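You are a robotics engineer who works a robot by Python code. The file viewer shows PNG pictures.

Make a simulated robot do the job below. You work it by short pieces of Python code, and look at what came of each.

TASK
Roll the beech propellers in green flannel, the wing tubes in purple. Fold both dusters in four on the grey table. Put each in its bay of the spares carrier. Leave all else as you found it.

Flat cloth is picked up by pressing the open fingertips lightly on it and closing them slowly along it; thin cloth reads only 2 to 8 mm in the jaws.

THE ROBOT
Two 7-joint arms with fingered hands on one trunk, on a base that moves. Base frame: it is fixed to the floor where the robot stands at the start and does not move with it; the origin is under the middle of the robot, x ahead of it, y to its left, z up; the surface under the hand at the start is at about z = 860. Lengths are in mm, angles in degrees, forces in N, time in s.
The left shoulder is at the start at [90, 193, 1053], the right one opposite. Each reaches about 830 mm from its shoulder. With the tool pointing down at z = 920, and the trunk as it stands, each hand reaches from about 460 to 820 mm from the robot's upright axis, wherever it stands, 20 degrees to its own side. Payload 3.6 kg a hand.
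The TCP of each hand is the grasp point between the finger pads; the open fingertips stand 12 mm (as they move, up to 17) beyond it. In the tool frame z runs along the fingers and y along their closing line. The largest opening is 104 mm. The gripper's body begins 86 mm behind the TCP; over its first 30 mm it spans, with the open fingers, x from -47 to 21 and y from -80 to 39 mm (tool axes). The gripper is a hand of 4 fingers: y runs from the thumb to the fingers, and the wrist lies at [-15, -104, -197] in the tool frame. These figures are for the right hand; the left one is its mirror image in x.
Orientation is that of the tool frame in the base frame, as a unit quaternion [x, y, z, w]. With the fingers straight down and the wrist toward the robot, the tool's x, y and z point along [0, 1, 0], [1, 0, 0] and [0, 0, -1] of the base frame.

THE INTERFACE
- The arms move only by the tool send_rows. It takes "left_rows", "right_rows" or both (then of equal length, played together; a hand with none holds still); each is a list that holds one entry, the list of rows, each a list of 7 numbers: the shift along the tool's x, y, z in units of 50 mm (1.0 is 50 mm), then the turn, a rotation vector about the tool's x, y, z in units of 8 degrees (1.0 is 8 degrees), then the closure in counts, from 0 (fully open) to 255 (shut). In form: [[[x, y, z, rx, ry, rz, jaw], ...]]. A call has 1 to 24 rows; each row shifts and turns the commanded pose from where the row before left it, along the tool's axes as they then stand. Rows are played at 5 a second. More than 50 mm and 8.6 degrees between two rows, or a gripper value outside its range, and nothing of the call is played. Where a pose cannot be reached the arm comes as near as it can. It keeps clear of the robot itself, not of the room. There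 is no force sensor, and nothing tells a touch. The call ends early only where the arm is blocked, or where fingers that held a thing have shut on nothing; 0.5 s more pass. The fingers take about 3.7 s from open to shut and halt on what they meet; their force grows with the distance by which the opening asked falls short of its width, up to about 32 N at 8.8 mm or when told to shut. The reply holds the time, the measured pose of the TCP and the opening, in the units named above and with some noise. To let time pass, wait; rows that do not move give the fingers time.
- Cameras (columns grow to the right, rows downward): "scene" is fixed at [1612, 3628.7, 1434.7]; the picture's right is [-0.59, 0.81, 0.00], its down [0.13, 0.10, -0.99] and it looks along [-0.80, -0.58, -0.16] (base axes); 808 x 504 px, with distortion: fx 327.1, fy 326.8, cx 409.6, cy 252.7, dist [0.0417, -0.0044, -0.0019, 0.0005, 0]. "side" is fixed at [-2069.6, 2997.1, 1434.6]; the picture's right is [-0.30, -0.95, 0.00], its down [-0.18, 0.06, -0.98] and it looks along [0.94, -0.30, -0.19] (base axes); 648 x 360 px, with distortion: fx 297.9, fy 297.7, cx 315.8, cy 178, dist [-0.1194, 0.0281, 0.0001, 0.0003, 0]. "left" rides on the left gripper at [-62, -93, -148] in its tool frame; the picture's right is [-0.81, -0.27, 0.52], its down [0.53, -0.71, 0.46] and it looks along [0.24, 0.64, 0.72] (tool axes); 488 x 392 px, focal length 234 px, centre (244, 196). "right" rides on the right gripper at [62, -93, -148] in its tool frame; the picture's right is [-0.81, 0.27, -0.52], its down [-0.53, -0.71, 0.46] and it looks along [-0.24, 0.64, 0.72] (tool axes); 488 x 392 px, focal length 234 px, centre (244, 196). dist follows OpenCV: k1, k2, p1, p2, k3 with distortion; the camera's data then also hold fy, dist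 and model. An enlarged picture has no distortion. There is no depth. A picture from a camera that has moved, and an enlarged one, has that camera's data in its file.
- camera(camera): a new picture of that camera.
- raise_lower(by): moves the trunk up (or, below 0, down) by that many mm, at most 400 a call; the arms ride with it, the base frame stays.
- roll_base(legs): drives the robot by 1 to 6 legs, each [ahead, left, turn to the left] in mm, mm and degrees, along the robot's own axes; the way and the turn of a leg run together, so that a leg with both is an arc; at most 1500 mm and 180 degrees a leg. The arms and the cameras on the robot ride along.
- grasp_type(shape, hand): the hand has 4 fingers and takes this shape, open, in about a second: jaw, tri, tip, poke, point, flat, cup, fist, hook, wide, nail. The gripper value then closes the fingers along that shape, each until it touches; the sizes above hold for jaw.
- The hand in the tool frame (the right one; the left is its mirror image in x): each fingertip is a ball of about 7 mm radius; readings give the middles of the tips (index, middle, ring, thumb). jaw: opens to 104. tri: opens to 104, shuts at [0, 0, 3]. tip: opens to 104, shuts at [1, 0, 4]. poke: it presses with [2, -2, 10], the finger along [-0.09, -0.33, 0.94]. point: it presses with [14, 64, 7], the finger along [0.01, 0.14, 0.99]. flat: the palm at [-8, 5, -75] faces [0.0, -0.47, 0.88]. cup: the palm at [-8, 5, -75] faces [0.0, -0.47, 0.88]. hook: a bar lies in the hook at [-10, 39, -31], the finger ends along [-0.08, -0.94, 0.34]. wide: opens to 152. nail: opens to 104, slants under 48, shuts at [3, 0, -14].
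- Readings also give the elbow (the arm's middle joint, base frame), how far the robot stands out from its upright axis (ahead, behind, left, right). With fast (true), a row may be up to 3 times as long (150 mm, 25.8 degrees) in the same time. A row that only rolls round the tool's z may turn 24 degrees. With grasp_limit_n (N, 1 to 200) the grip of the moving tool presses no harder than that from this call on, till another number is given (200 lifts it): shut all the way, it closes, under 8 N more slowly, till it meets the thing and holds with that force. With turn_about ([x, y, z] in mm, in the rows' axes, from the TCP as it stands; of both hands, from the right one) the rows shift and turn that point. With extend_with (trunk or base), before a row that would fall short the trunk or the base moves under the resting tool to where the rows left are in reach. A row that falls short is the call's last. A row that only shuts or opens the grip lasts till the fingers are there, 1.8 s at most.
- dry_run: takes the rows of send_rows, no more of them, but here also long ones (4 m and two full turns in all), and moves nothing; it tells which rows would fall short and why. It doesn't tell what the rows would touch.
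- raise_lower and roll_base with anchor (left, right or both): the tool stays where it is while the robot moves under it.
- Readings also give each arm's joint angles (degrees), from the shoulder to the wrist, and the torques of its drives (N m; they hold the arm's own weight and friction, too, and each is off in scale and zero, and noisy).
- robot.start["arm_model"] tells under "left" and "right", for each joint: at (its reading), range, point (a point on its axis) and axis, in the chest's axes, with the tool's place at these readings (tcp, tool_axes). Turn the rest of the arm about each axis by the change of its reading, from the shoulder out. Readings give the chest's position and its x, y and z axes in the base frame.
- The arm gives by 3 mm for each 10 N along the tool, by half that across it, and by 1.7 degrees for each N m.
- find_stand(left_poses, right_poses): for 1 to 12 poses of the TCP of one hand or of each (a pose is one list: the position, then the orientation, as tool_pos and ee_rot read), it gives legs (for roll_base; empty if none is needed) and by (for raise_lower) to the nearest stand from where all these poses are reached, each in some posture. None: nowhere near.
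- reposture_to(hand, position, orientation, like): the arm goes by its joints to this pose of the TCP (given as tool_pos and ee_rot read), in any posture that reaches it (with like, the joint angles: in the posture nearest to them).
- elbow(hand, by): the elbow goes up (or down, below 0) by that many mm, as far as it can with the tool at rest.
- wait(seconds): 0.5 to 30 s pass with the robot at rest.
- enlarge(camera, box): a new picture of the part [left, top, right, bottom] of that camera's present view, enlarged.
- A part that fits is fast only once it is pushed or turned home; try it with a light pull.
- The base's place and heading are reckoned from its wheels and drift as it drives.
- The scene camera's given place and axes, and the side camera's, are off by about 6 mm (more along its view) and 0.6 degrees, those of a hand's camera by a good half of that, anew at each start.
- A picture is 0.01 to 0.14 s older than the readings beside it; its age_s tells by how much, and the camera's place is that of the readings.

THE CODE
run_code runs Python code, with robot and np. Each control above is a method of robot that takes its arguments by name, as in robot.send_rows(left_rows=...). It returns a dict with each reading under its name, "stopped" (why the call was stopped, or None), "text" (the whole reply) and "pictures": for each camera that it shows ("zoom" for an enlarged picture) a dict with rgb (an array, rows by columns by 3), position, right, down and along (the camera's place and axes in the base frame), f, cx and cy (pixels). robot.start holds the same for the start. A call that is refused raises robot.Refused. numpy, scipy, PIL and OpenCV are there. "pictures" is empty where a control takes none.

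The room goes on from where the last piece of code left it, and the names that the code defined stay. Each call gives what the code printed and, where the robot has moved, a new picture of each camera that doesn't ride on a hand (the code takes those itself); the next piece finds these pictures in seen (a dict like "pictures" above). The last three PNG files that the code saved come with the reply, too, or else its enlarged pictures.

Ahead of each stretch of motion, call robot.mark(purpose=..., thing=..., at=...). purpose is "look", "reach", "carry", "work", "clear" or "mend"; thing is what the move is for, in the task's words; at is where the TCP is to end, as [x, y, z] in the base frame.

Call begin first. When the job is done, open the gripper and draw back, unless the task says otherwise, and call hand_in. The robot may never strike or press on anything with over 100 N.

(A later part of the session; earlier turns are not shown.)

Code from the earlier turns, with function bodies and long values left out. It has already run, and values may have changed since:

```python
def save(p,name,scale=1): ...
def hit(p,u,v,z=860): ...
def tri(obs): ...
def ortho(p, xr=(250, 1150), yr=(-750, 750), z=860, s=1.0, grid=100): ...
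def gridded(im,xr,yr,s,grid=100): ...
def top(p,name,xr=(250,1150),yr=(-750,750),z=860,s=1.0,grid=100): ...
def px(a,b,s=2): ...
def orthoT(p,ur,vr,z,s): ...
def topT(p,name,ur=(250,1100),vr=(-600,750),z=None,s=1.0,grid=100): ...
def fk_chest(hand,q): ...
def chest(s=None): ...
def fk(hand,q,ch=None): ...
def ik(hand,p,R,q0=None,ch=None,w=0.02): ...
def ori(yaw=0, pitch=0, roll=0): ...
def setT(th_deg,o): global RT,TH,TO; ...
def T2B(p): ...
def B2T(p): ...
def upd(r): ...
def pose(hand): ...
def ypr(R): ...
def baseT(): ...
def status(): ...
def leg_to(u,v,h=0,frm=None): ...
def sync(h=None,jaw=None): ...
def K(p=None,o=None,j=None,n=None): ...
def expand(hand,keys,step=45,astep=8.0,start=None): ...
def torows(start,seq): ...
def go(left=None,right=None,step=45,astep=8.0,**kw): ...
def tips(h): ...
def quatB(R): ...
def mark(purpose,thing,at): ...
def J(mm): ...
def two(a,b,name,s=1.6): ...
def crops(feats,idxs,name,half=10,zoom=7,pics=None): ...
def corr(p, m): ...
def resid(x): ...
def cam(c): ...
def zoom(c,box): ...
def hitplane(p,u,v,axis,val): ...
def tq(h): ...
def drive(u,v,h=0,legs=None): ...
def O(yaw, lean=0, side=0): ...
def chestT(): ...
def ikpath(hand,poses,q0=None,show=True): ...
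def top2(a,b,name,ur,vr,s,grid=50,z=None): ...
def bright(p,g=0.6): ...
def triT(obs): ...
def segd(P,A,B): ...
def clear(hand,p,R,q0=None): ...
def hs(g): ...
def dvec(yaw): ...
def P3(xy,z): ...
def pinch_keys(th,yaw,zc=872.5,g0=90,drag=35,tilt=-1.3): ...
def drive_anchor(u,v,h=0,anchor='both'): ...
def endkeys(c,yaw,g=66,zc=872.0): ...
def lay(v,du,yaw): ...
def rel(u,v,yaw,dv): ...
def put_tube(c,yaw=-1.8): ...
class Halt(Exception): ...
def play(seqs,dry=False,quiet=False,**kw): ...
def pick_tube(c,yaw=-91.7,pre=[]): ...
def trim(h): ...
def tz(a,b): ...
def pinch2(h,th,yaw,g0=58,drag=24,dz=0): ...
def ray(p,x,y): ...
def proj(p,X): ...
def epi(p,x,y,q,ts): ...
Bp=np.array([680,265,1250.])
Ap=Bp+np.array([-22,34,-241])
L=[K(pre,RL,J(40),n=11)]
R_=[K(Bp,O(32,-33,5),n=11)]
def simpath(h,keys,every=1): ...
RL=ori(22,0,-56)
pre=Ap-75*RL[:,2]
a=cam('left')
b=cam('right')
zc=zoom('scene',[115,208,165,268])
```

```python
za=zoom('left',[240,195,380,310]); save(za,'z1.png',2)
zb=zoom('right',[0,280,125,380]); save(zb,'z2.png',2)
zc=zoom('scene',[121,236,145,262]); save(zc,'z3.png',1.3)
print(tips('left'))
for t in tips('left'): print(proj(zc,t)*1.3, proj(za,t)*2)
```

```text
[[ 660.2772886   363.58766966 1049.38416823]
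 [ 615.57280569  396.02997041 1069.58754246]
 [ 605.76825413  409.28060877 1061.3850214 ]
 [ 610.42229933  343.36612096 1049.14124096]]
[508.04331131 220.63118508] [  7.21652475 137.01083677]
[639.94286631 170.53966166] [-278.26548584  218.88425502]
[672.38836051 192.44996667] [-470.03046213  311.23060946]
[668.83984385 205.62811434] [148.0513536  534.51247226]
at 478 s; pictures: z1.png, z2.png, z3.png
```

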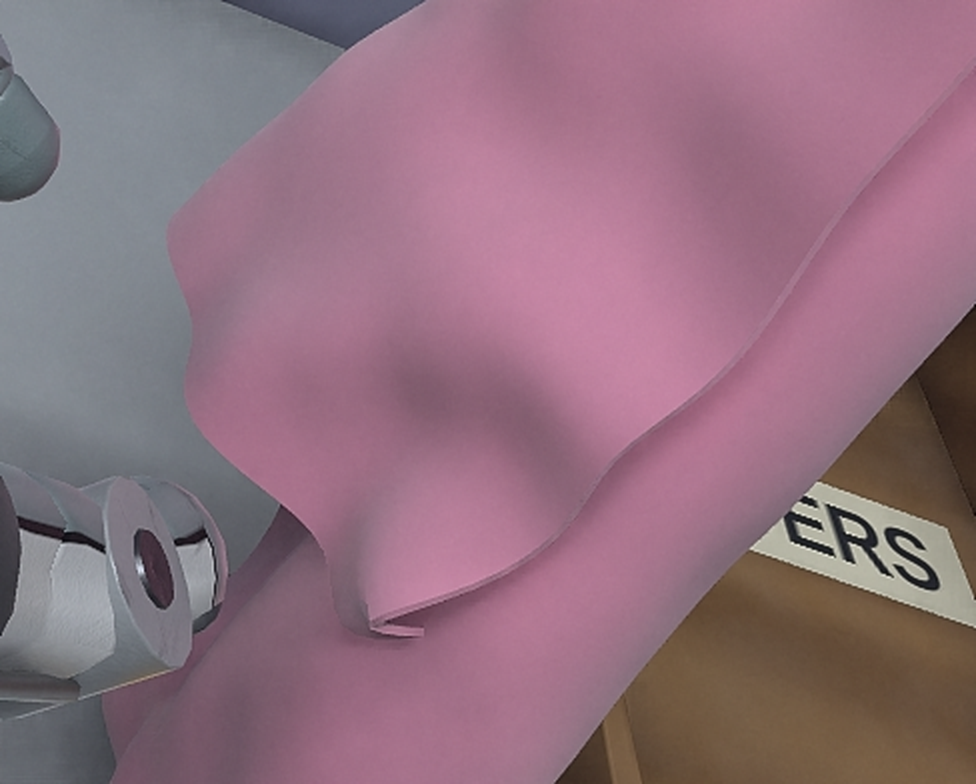

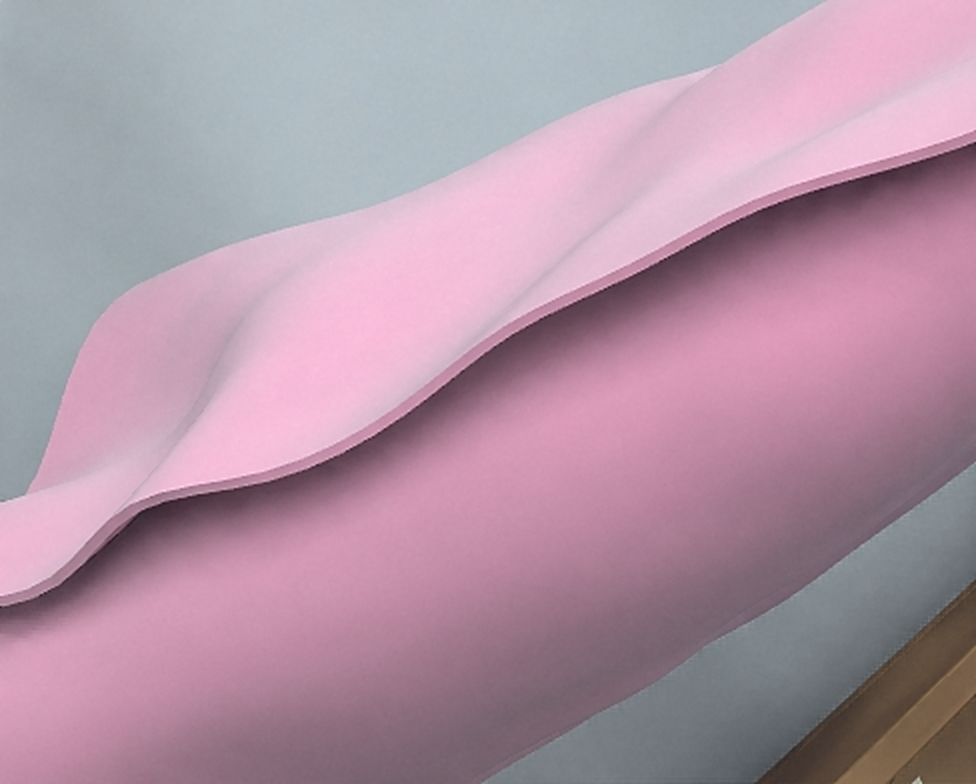

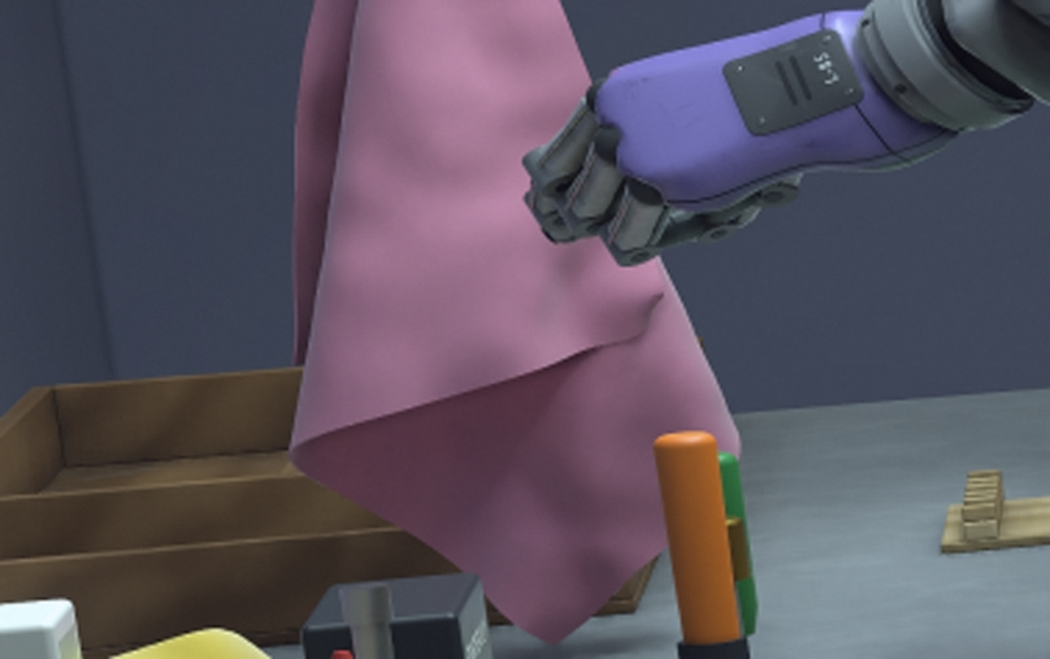

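```python
o,d=ray(za,372/2,625/2)
Bn=pose('right')[0]
for t in range(190,270,10):
    X=o+t*d; print(t,X.round(),round(np.linalg.norm(X-Bn)),(proj(zc,X)*1.3).round(),(proj(zb,X)*2).round())
print('hem pts')
for pt in [(520,565),(610,468),(735,360),(840,215)]:
    o,d=ray(za,pt[0]/2,pt[1]/2); print(pt)
    for t in range(200,290,15):
        X=o+t*d; print('  ',t,X.round(),(proj(zb,X)*2).round())
```

```text
190 [ 611.  315. 1045.] 222 [673. 209.] [-431.  411.]
200 [ 616.  310. 1037.] 227 [660. 226.] [-373.  451.]
210 [ 621.  305. 1030.] 231 [648. 243.] [-320.  487.]
220 [ 626.  300. 1023.] 236 [635. 260.] [-270.  522.]
230 [ 630.  296. 1016.] 242 [623. 278.] [-223.  554.]
240 [ 635.  291. 1008.] 247 [610. 295.] [-180.  584.]
250 [ 640.  286. 1001.] 253 [598. 312.] [-139.  612.]
260 [645. 282. 994.] 259 [585. 329.] [-100.  639.]
hem pts
(520, 565)
   200 [ 620.  297. 1050.] [-179.  493.]
   215 [ 628.  289. 1040.] [-97. 548.]
   230 [ 636.  281. 1030.] [-23. 597.]
   245 [ 644.  273. 1020.] [ 45. 642.]
   260 [ 651.  265. 1010.] [106. 683.]
   275 [ 659.  257. 1000.] [162. 720.]
(610, 468)
   200 [ 628.  292. 1061.] [ 19. 454.]
   215 [ 636.  283. 1052.] [103. 506.]
   230 [ 645.  275. 1043.] [179. 554.]
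   245 [ 653.  266. 1034.] [248. 597.]
   260 [ 661.  258. 1025.] [310. 636.]
   275 [ 670.  249. 1016.] [367. 672.]
(735, 360)
   200 [ 635.  284. 1077.] [234. 422.]
   215 [ 644.  275. 1069.] [321. 473.]
   230 [ 653.  266. 1061.] [399. 519.]
   245 [ 662.  257. 1053.] [470. 561.]
   260 [ 671.  248. 1045.] [534. 599.]
   275 [ 680.  239. 1037.] [593. 634.]
(840, 215)
   200 [ 645.  280. 1093.] [460. 339.]
   215 [ 654.  271. 1087.] [549. 387.]
   230 [ 664.  261. 1080.] [628. 431.]
   245 [ 674.  252. 1073.] [700. 470.]
   260 [ 683.  243. 1067.] [766. 506.]
   275 [ 693.  233. 1060.] [826. 539.]
at 478 s; pictures: none, as the robot has not moved
```

```python
for pt in [(335,600),(320,545),(240,470),(187,395),(190,320),(170,235)]:
    o,d=ray(za,pt[0]/2,pt[1]/2); print(pt)
    print('   ',[((o+t*d).round().tolist(),(proj(zc,o+t*d)*1.3+[47,7]).round().tolist()) for t in (240,260,280,300,330)])
for yaw in (22,35,45,55):
  for roll in (-56,-40):
    q,e,er=ik('left',np.array([645,288,1018.]),ori(yaw,0,roll),None,chestT()); print(yaw,roll,q.round(0),round(e,1),round(er,1))
```

```text
(335, 600)
    [([638.0, 296.0, 1007.0], [648.0, 306.0]), ([649.0, 287.0, 993.0], [622.0, 341.0]), ([659.0, 278.0, 978.0], [596.0, 376.0]), ([669.0, 269.0, 963.0], [571.0, 410.0]), ([684.0, 255.0, 941.0], [532.0, 462.0])]
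(320, 545)
    [([645.0, 299.0, 1010.0], [627.0, 303.0]), ([655.0, 290.0, 995.0], [600.0, 337.0]), ([666.0, 282.0, 981.0], [572.0, 372.0]), ([677.0, 273.0, 966.0], [545.0, 406.0]), ([693.0, 260.0, 945.0], [504.0, 457.0])]
(240, 470)
    [([653.0, 311.0, 1009.0], [599.0, 309.0]), ([665.0, 303.0, 995.0], [569.0, 344.0]), ([676.0, 296.0, 980.0], [539.0, 379.0]), ([687.0, 288.0, 966.0], [509.0, 414.0]), ([705.0, 276.0, 944.0], [464.0, 467.0])]
(187, 395)
    [([662.0, 320.0, 1012.0], [570.0, 308.0]), ([674.0, 313.0, 997.0], [538.0, 344.0]), ([686.0, 307.0, 983.0], [505.0, 379.0]), ([698.0, 300.0, 969.0], [473.0, 414.0]), ([716.0, 289.0, 947.0], [424.0, 467.0])]
(190, 320)
    [([670.0, 323.0, 1018.0], [541.0, 296.0]), ([683.0, 316.0, 1004.0], [506.0, 330.0]), ([696.0, 309.0, 990.0], [471.0, 364.0]), ([708.0, 303.0, 976.0], [436.0, 399.0]), ([728.0, 292.0, 956.0], [383.0, 450.0])]
(170, 235)
    [([679.0, 329.0, 1024.0], [509.0, 285.0]), ([693.0, 323.0, 1011.0], [471.0, 318.0]), ([706.0, 317.0, 997.0], [433.0, 352.0]), ([720.0, 310.0, 984.0], [395.0, 386.0]), ([740.0, 301.0, 964.0], [338.0, 436.0])]
22 -56 [116.  48. -66. 127.  45. -68. 123.] 0.0 0.0
22 -40 [127.  41. -70. 121.  56. -81. 114.] 0.0 0.0
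35 -56 [118.  42. -68. 130.  36. -85. 137.] 0.0 0.0
35 -40 [129.  36. -73. 122.  52. -93. 128.] 0.0 0.0
45 -56 [121.  35. -71. 130.  33. -99. 146.] 0.0 0.0
45 -40 [ 131.   31.  -75.  120.   50. -103.  138.] 0.0 0.0
55 -56 [ 123.   29.  -74.  128.   31. -111.  153.] 0.0 0.0
55 -40 [ 132.   25.  -76.  118.   50. -112.  147.] 0.0 0.0
at 478 s; pictures: none, as the robot has not moved
```

```python
RL=ori(42,0,-52); tg=np.array([649,285,1016.])
mark('reach','pink duster',tg)
go(left=[K(tg-38*RL[:,2]-3*RL[:,1],RL,J(38),n=3),K(tg-2*RL[:,1],RL,J(36),n=3)])
print(tips('left')[[0,3]])
za=zoom('left',[190,185,330,300]); save(za,'z1.png',2)
zb=cam('right'); save(zb,'z2.png',2)
zc=zoom('scene',[121,236,145,262]); save(zc,'z3.png',1.3)
```

```text
left [ 647.5  282.  1016.4] [ 42.    0.1 -52. ] err [-0.  -1.7  0.4] 0.1 open 34.2 q [123, 35, -72, 127, 38, -96, 142]
[[ 667.4420434   295.6411618  1013.74463133]
 [ 631.74240212  264.30654516 1015.05894219]]
at 481 s; pictures: scene, side, z1.png, z2.png, z3.png
```

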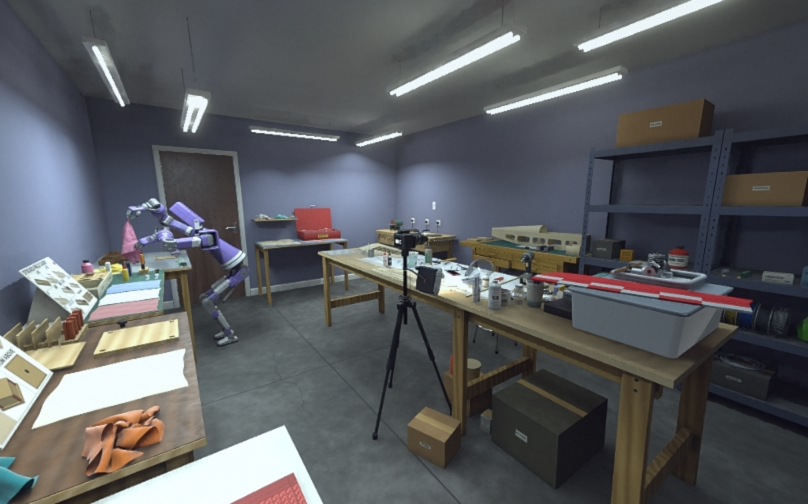

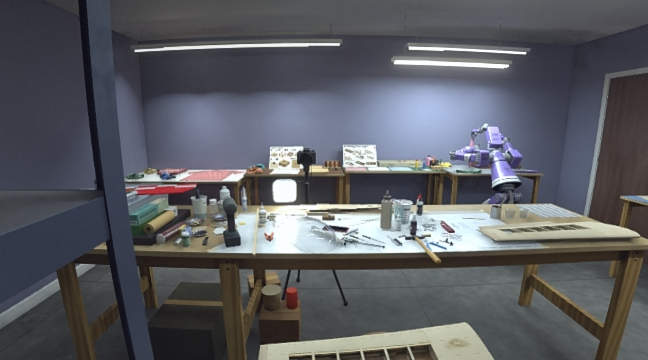

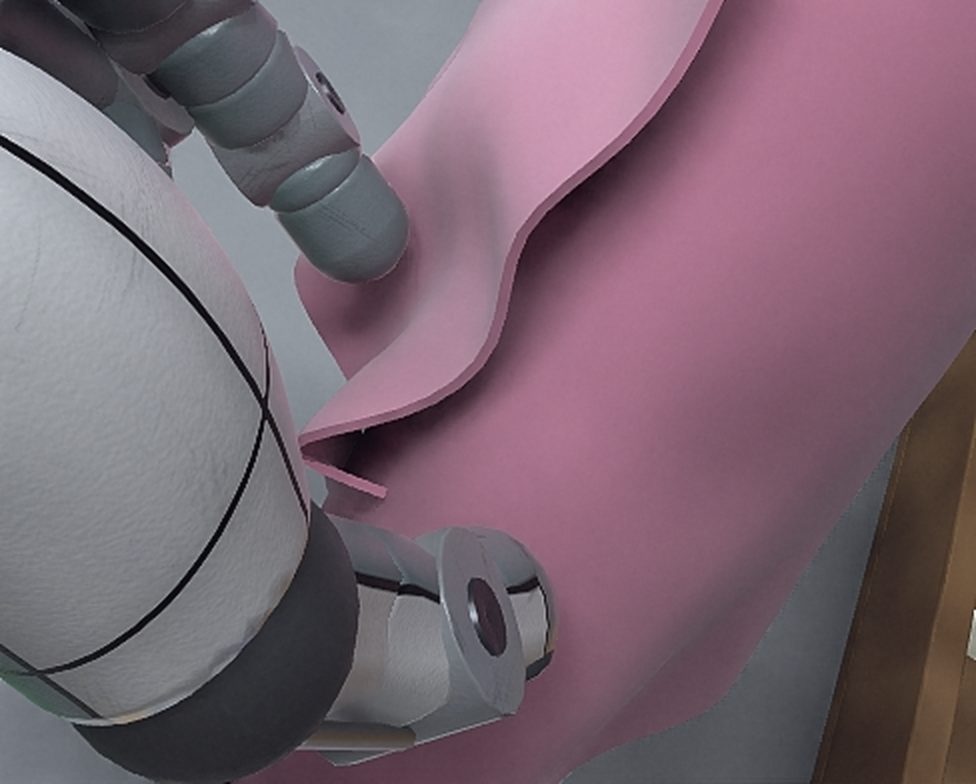

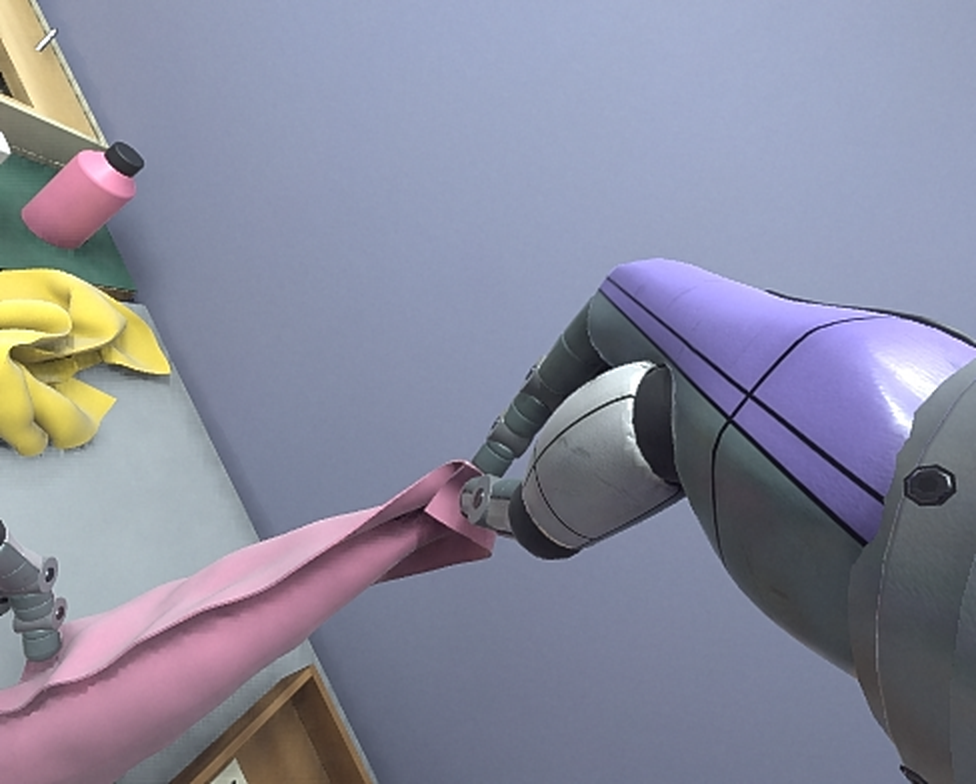

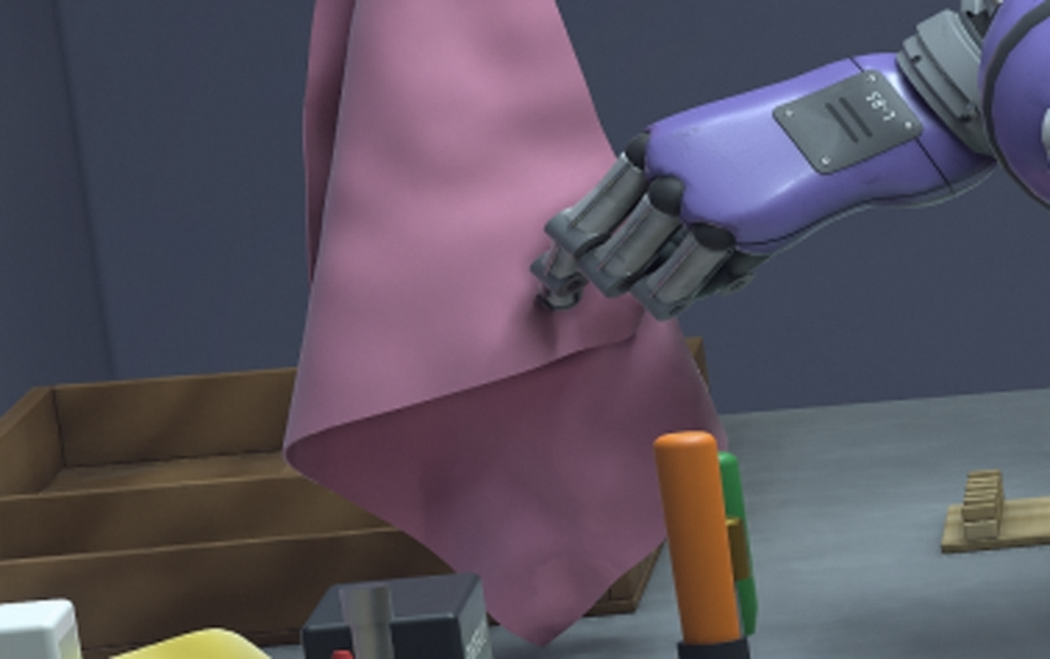

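```python
go(left=[K(tg+2*RL[:,1]+np.array([1,1,0]),RL,J(2),n=7),K(j=255)])
go(left=[K(tg+np.array([-12,32,14]),ori(34,0,-48),n=3)])
za=zoom('left',[190,185,330,300]); save(za,'z1.png',2)
a=cam('left'); b=cam('right'); two(a,b,'hands.png')
```

```text
left [ 651.6  286.1 1016.3] [ 42.    0.1 -52. ] err [ 0.1 -1.2  0.3] 0.1 open 12.8 q [122, 36, -72, 127, 38, -95, 141]
left [ 637.3  315.8 1030.5] [ 34.1   0.  -48.1] err [ 0.3 -1.2  0.5] 0.2 open 12.8 q [124, 45, -68, 129, 48, -87, 130]
at 486 s; pictures: scene, side, z1.png, hands.png
```

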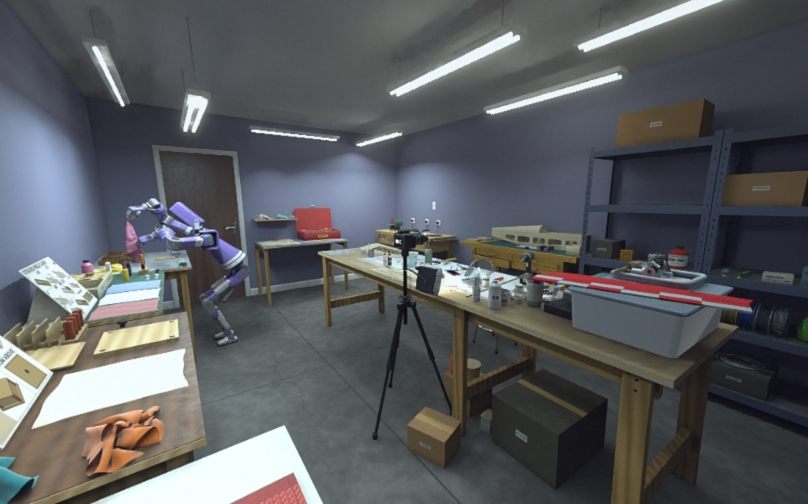

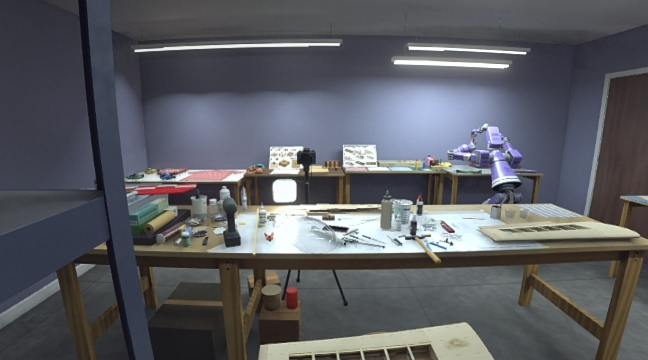

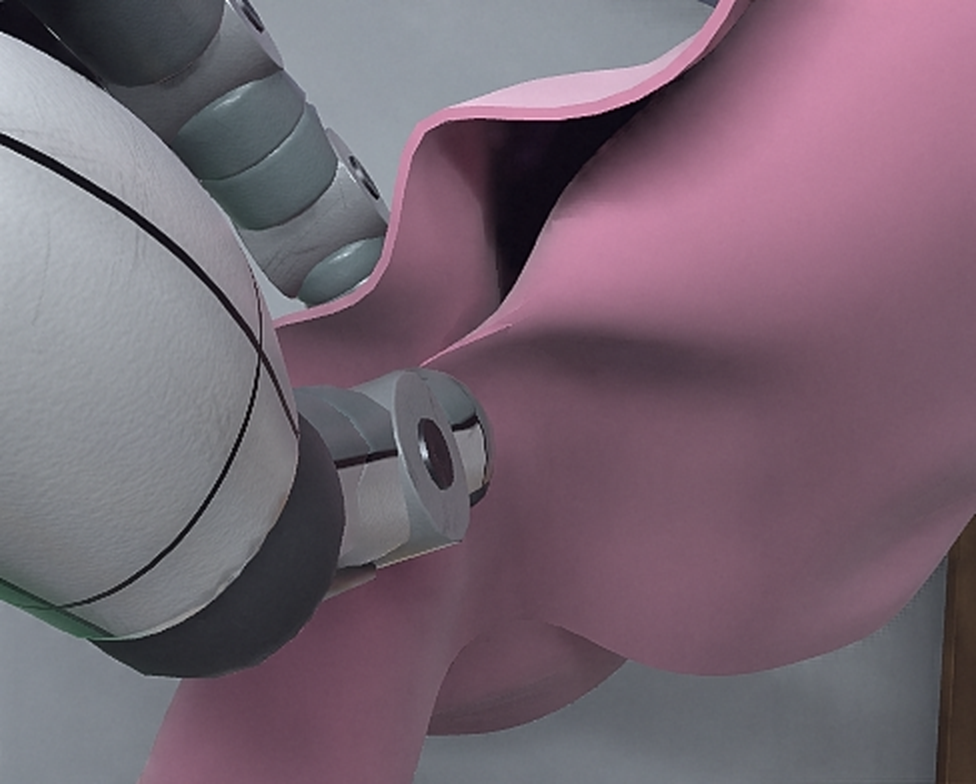

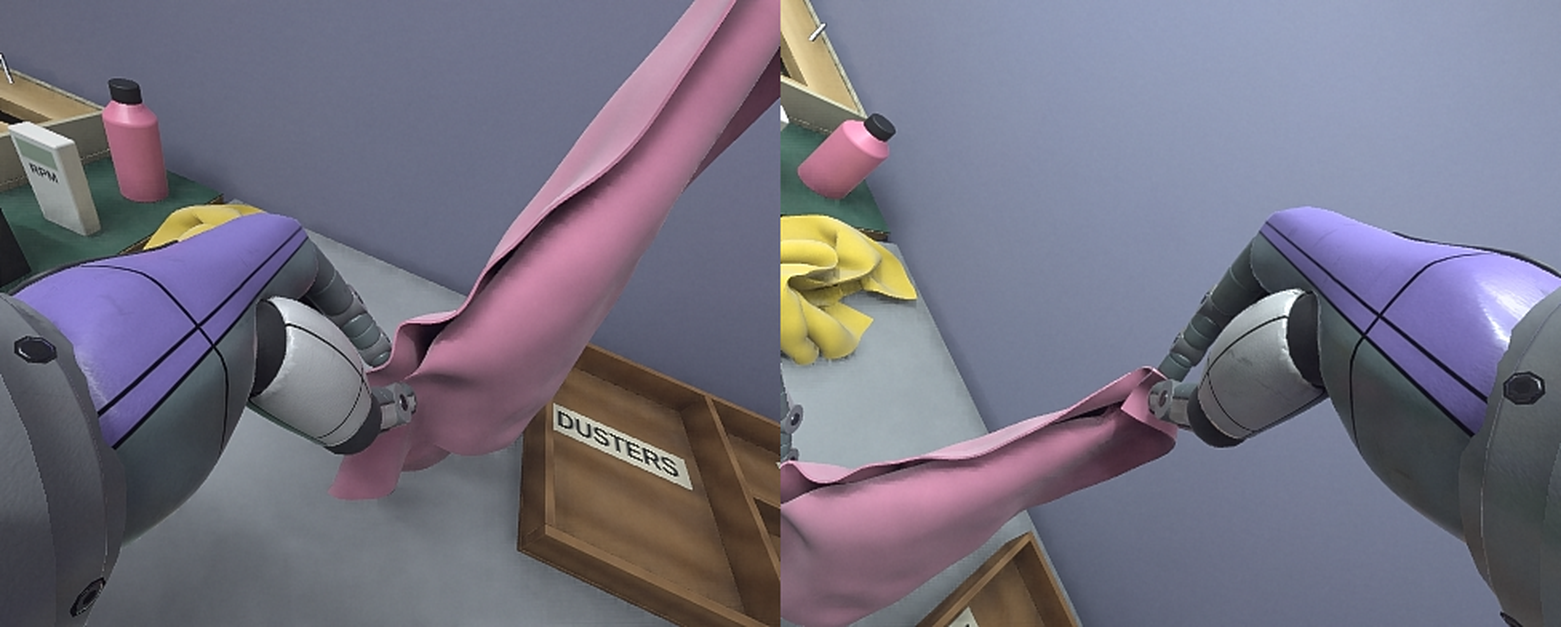

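```python
mark('mend','pink duster',[656,299,1020])
go(left=[K([655,301,1021],RL,n=2),K([657,301,1021],j=J(24),n=4),K(n=1)])
print(tips('left')[[0,3]])
za=zoom('left',[190,185,330,300]); save(za,'z1.png',2)
```

```text
left [ 657.4  300.1 1021.5] [ 42.    0.2 -52.2] err [ 0.4 -0.9  0.5] 0.3 open 22.6 q [123, 38, -71, 127, 39, -93, 139]
[[ 673.99792087  310.31691144 1019.59433484]
 [ 643.54766311  285.39920955 1019.42131718]]
at 488 s; pictures: scene, side, z1.png
```

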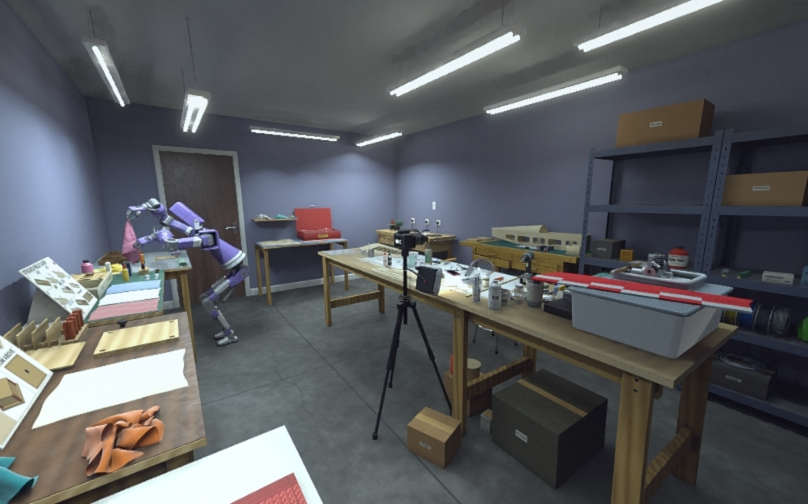

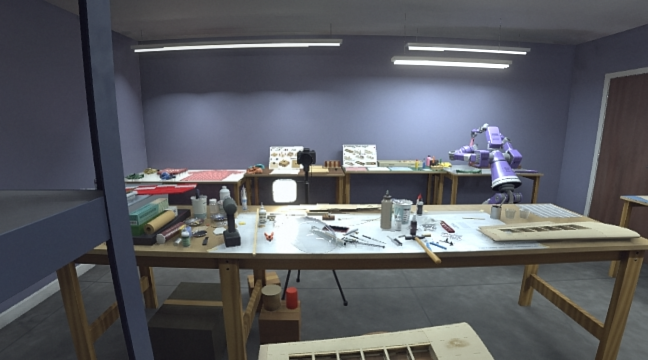

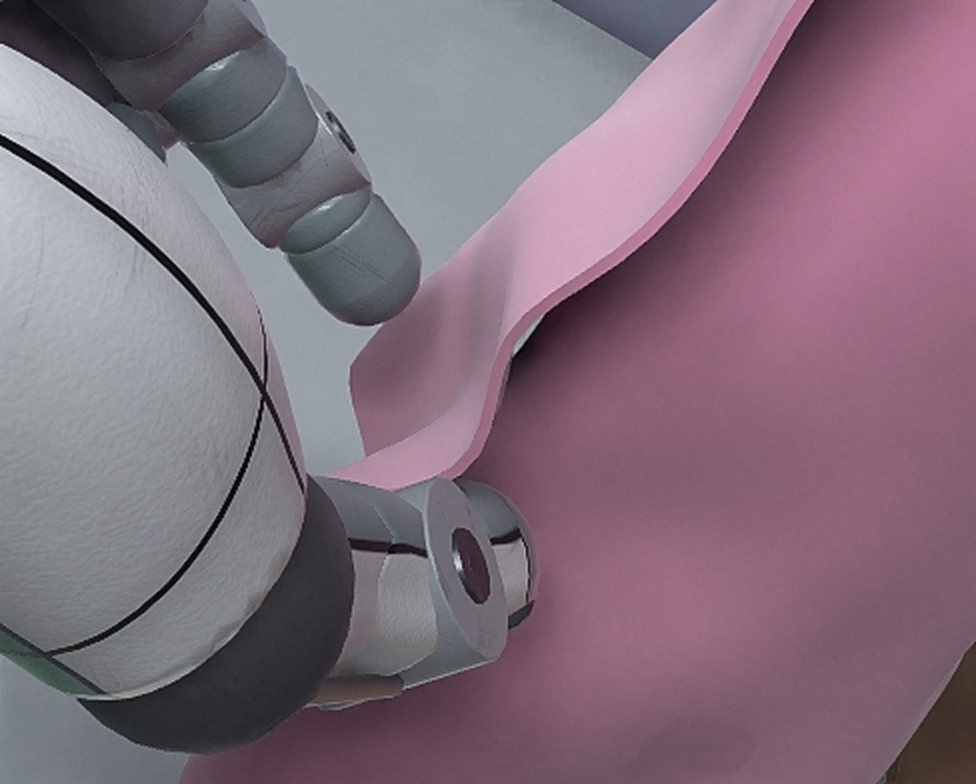

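```python
p0=np.array([657,301,1021.])
go(left=[K(p0-9*RL[:,1],RL,J(2),n=5),K(j=255)])
go(left=[K([637,322,1032],ori(34,0,-48),n=3)])
za=zoom('left',[190,185,330,300]); save(za,'z1.png',2)
a=cam('left'); b=cam('right'); two(a,b,'hands.png')
```

```text
left [ 651.   293.8 1021.4] [ 42.    0.2 -52.2] err [ 0.7 -1.1  0.4] 0.3 open 0.0 q [123, 37, -71, 127, 39, -94, 140]
left [ 637.8  320.9 1032.1] [ 34.   -0.1 -48. ] err [ 0.8 -1.1  0.1] 0.1 open 0.0 q [124, 46, -68, 129, 49, -86, 129]
at 493 s; pictures: scene, side, z1.png, hands.png
```

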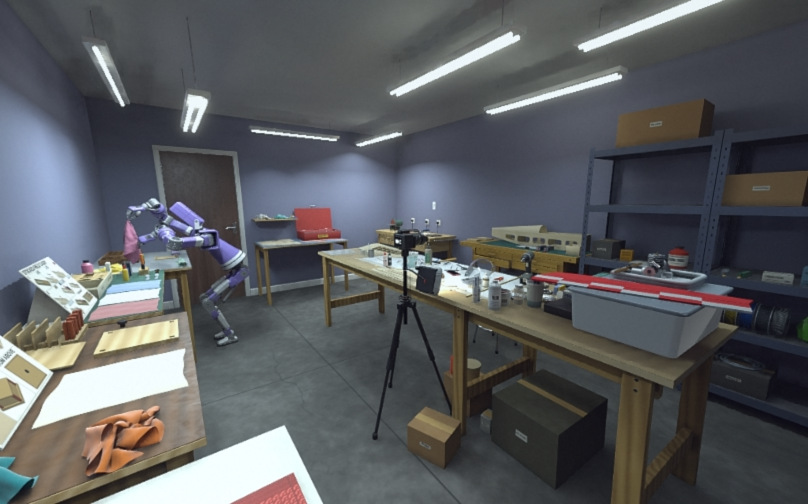

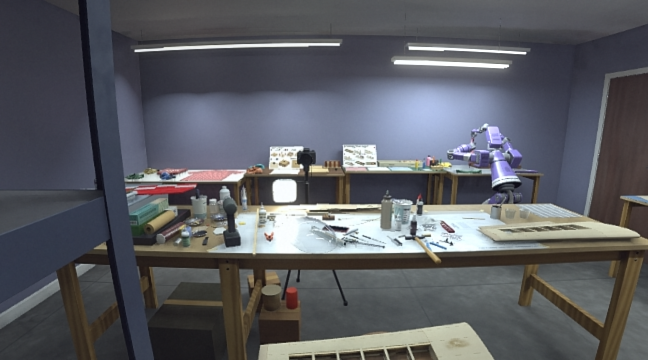

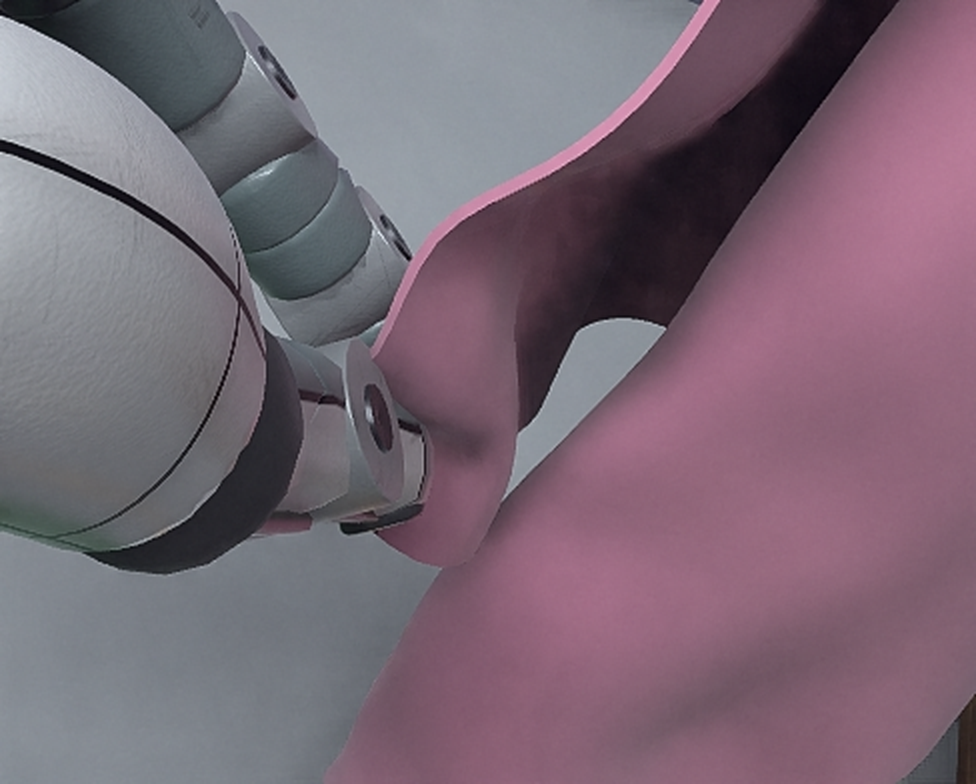

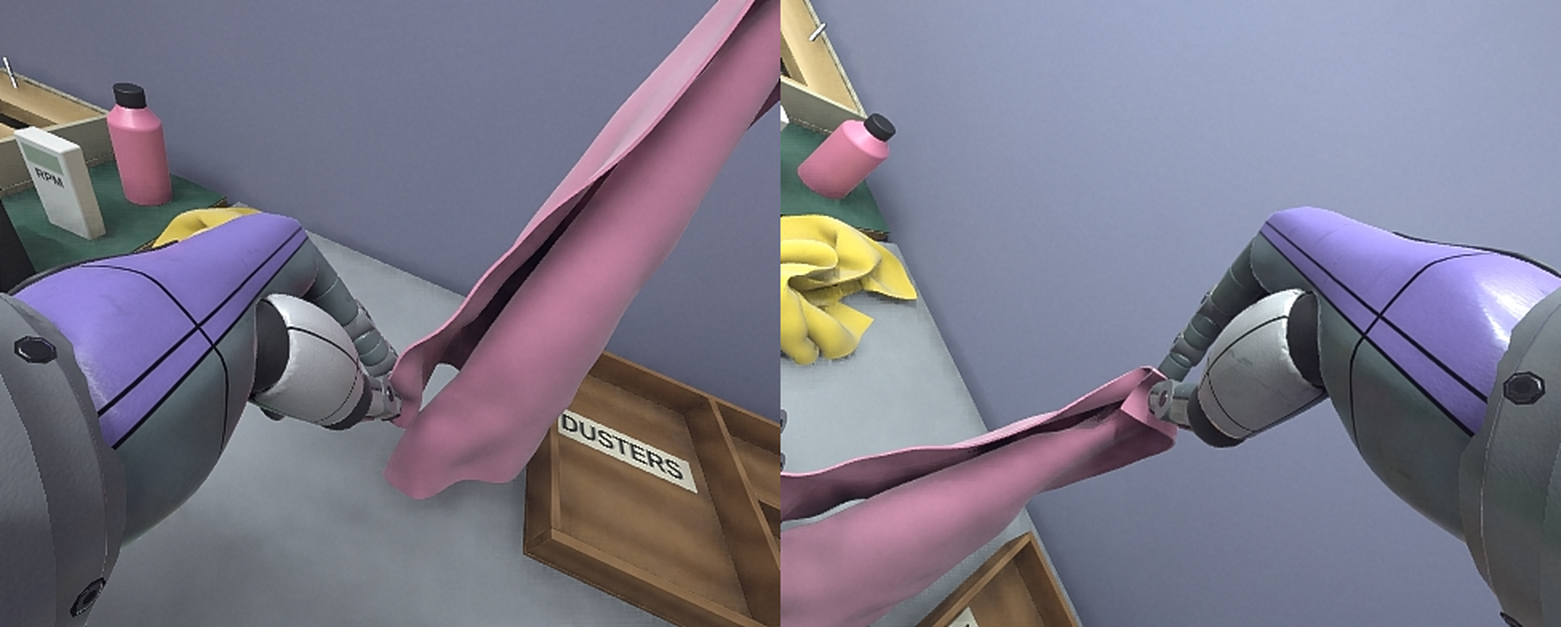

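```python
L=[K([625,410,1085],ori(15,0,-25),n=4),K([585,458,1165],O(0,0,0),n=5)]
R_=[K([640,245,1210],O(58,-28,0),n=4),K([585,230,1165],O(90,-20),n=5)]
simpath('left',L,3); simpath('right',R_,3)
r=go(left=L,right=R_,dry=True)
```

```text
0 [ 634.  344. 1045.] [127.  49. -66. 126.  58. -85. 117.] 0.0 0.0
3 [ 625.  410. 1085.] [135.  53. -62. 112.  78. -90.  81.] 0.0 0.0
6 [ 601.  439. 1133.] [ 145.   49.  -62.  104.   84. -102.   63.] 0.0 0.0
0 [ 670.  260. 1240.] [153.  23. -66.  88.  69. -81.  21.] 0.0 0.0
3 [ 640.  245. 1210.] [147.  29. -60.  91.  84. -80.   1.] 0.0 0.0
6 [ 607.  236. 1183.] [144.  30. -56.  90.  98. -86. -17.] 0.0 0.0
every row is in reach
left fingertips at the last pose, as now bent (base frame): [[698.0, 257.0, 1161.0], [696.0, 269.0, 1224.0], [698.0, 285.0, 1230.0], [694.0, 268.0, 1162.0]]
right fingertips at the last pose, as now bent (base frame): [[630.0, 50.0, 1162.0], [615.0, 46.0, 1223.0], [628.0, 40.0, 1235.0], [625.0, 36.0, 1163.0]]
at 495 s; pictures: scene, side
```

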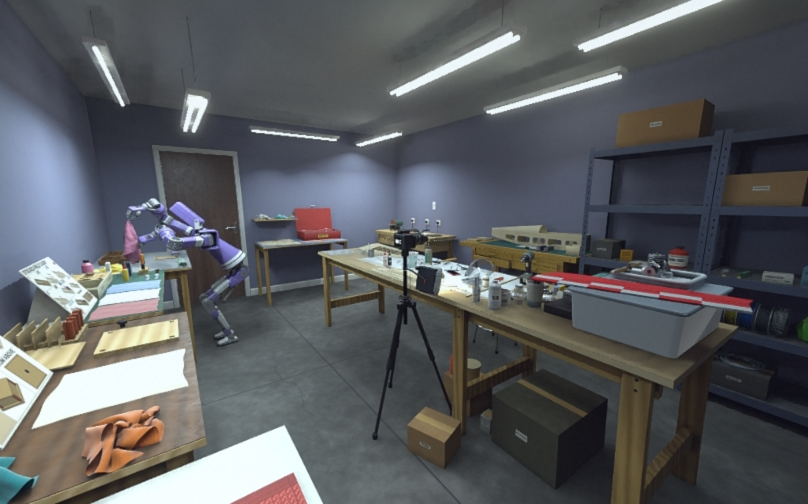

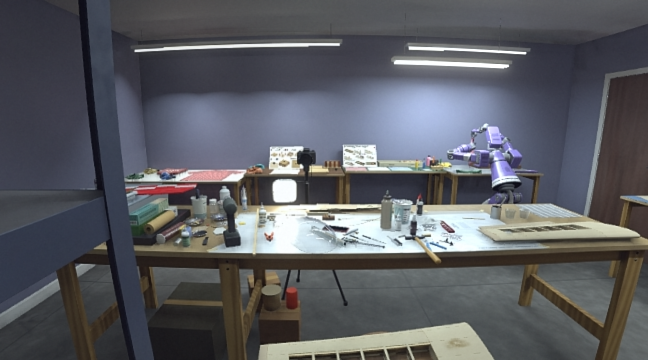

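```python
L=[K([625,410,1085],ori(15,0,-25),n=4),K([560,455,1160],O(0,-8,4),n=5)]
R_=[K([640,245,1210],O(58,-28,0),n=4),K([560,227,1160],O(90,-20),n=5)]
r=go(left=L,right=R_,dry=True)
if 'every row' in r['text']:
    mark('work','pink duster',[560,455,1160])
    go(left=L,right=R_)
    a=cam('left'); b=cam('right'); two(a,b,'hands.png')
    zc=zoom('scene',[122,212,172,268]); save(zc,'z1.png',1.3)
    zs=zoom('side',[445,132,495,174]); save(zs,'z2.png',1.5)
```

```text
every row is in reach
left fingertips at the last pose, as now bent (base frame): [[673.0, 261.0, 1156.0], [665.0, 280.0, 1217.0], [667.0, 297.0, 1222.0], [670.0, 272.0, 1156.0]]
right fingertips at the last pose, as now bent (base frame): [[605.0, 55.0, 1157.0], [590.0, 50.0, 1218.0], [603.0, 44.0, 1230.0], [600.0, 41.0, 1158.0]]
left [ 559.6  454.1 1160.6] [-0.1 -7.9 -4. ] err [-0.4 -0.9  0.6] 0.1 open 0.0 q [150, 53, -60, 112, 86, -105, 58]
right [ 559.8  227.4 1160.5] [ 90.1  -0.1 -19.9] err [-0.2  0.4  0.5] 0.2 open 7.0 q [142, 32, -54, 95, 107, -90, -23]
at 499 s; pictures: scene, side, hands.png, z1.png, z2.png
```

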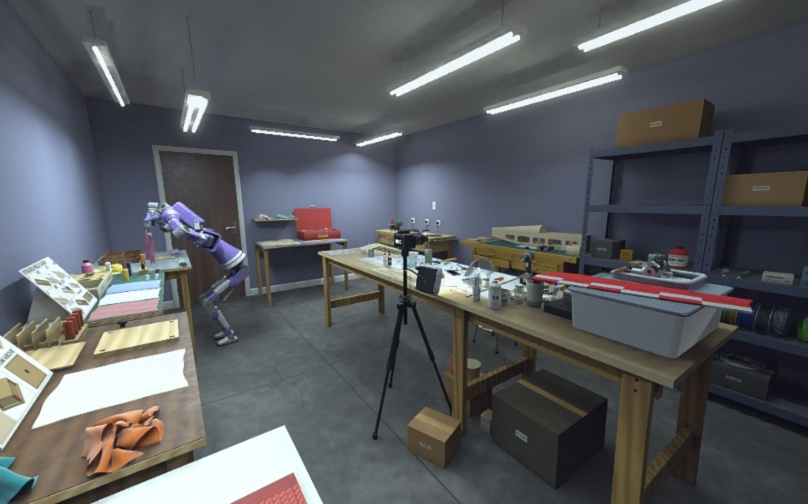

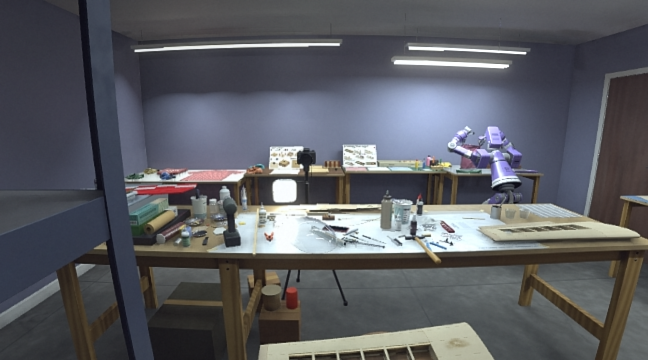

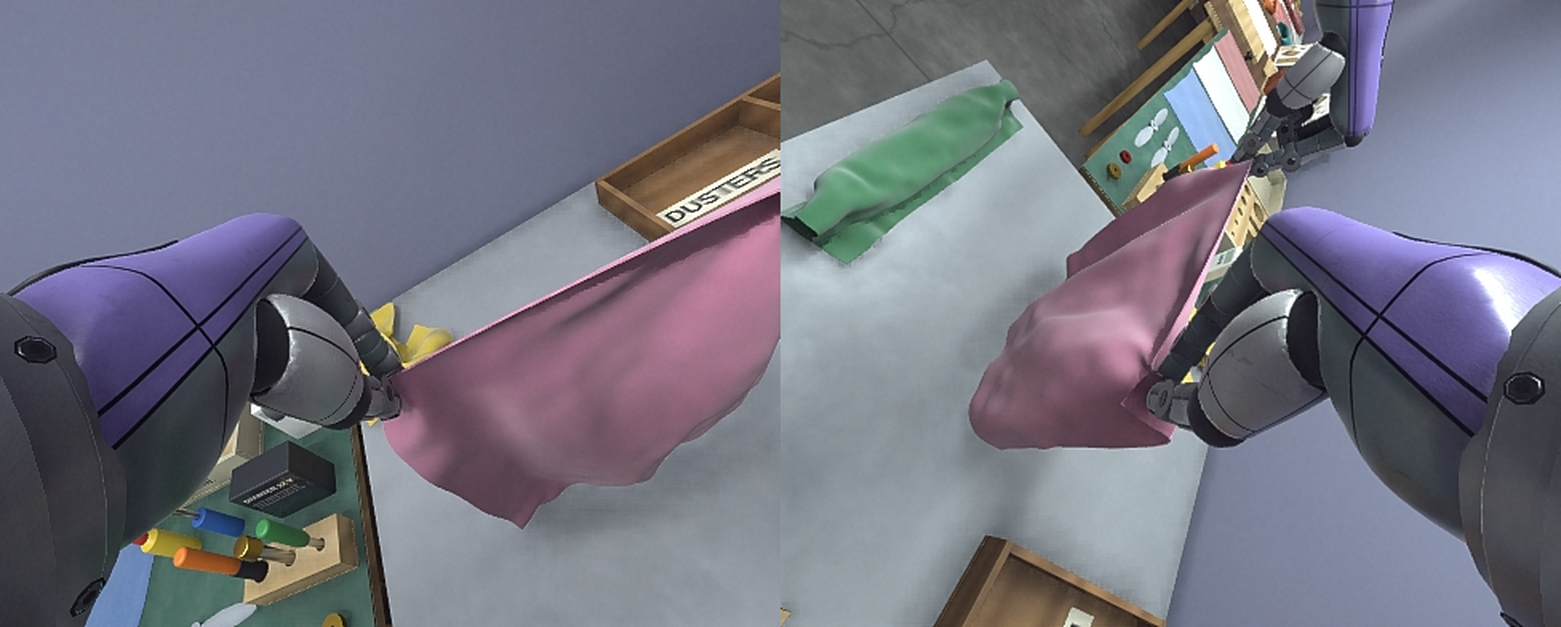

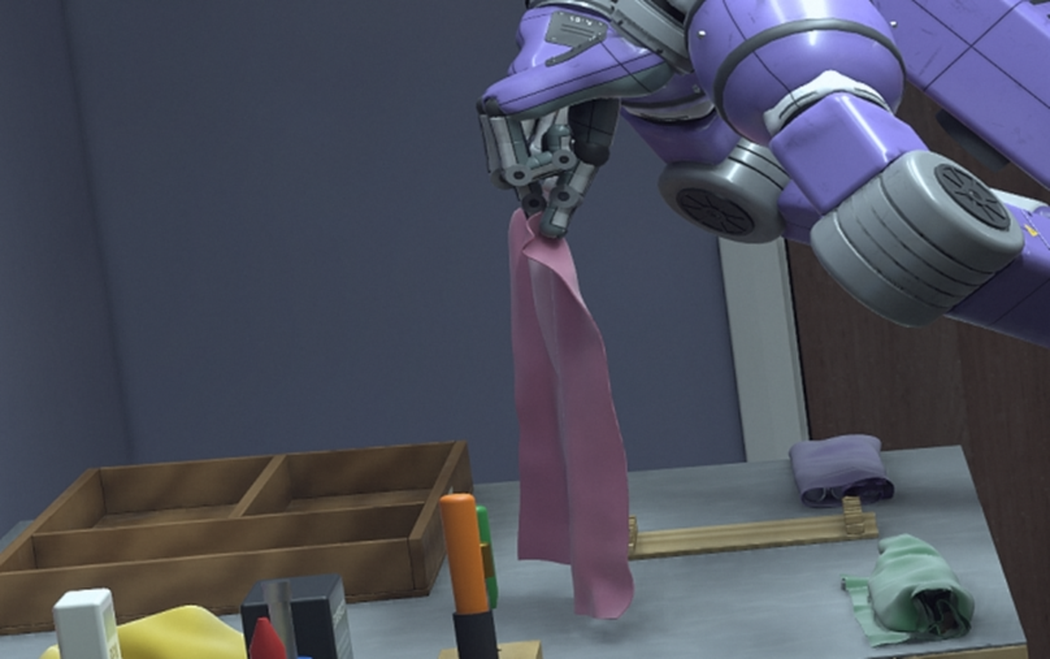

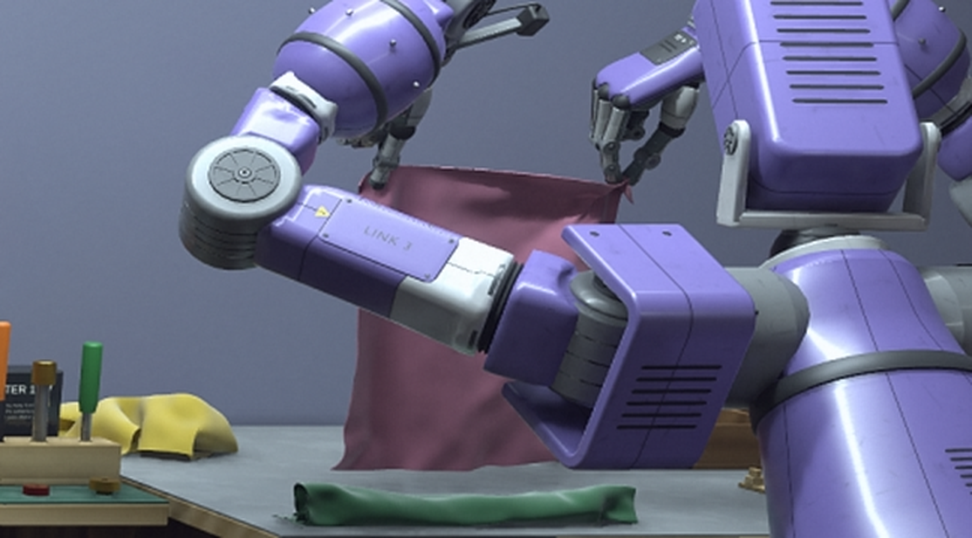

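```python
L=[K([590,455,1125],O(0,-8,4),n=2),K([735,455,1020],O(0,-5,4),n=6)]
R_=[K([590,227,1125],O(90,-16),n=2),K([735,227,1020],O(88,-8),n=6)]
clear('left',[735,455,1020],O(0,-5,4))
mark('work','pink duster',[735,455,1020])
go(left=L,right=R_)
a=cam('left'); b=cam('right'); two(a,b,'hands.png')
zc=zoom('scene',[118,228,168,270]); save(zc,'z1.png',1.3)
top2(a,b,'top.png',(450,800),((150,550),(150,550)),1.8)
```

```text
[ 735  455 1020] [132.  45. -72.  90.  68. -80.  45.] 0.0 q6pt [ 614.  484. 1206.] q7pt [ 651.  481. 1165.] {'green': (207, 264, 261), 'orange': (267, 354, 354)}
left [ 735.   453.4 1019.2] [-0.  -4.8 -3.7] err [-0.  -1.6 -0.8] 0.4 open 0.0 q [131, 44, -70, 90, 67, -82, 45]
right [ 735.2  226.7 1020.5] [88.  -0.2 -8.1] err [ 0.2 -0.3  0.5] 0.1 open 7.0 q [131, 15, -62, 48, 101, -88, -55]
Traceback (most recent call last):
  File "code181", line 8, in <module>
    top2(a,b,'top.png',(450,800),((150,550),(150,550)),1.8)
    ~~~~^^^^^^^^^^^^^^^^^^^^^^^^^^^^^^^^^^^^^^^^^^^^^^^^^^^
  File "code27", line 10, in top2
    A=gridded(orthoT(a,ur,vr[0],z,s),ur,vr[0],s,grid); B=gridded(orthoT(b,ur,vr[1],z,s),ur,vr[1],s,grid)
              ~~~~~~^^^^^^^^^^^^^^^^
  File "code5", line 10, in orthoT
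    uv,zz=proj(p,P); uv[zz<=1]=-100
          ~~~~^^^^^
  File "code167", line 8, in proj
    o,_=ray(p,0,0); d=RT@(np.array(X,float)-o)
                      ~~^^~~~~~~~~~~~~~~~~~~~~
ValueError: matmul: Input operand 1 has a mismatch in its core dimension 0, with gufunc signature (n?,k),(k,m?)->(n?,m?) (size 720 is different from 3)
at 501 s; pictures: scene, side, hands.png, z1.png
```

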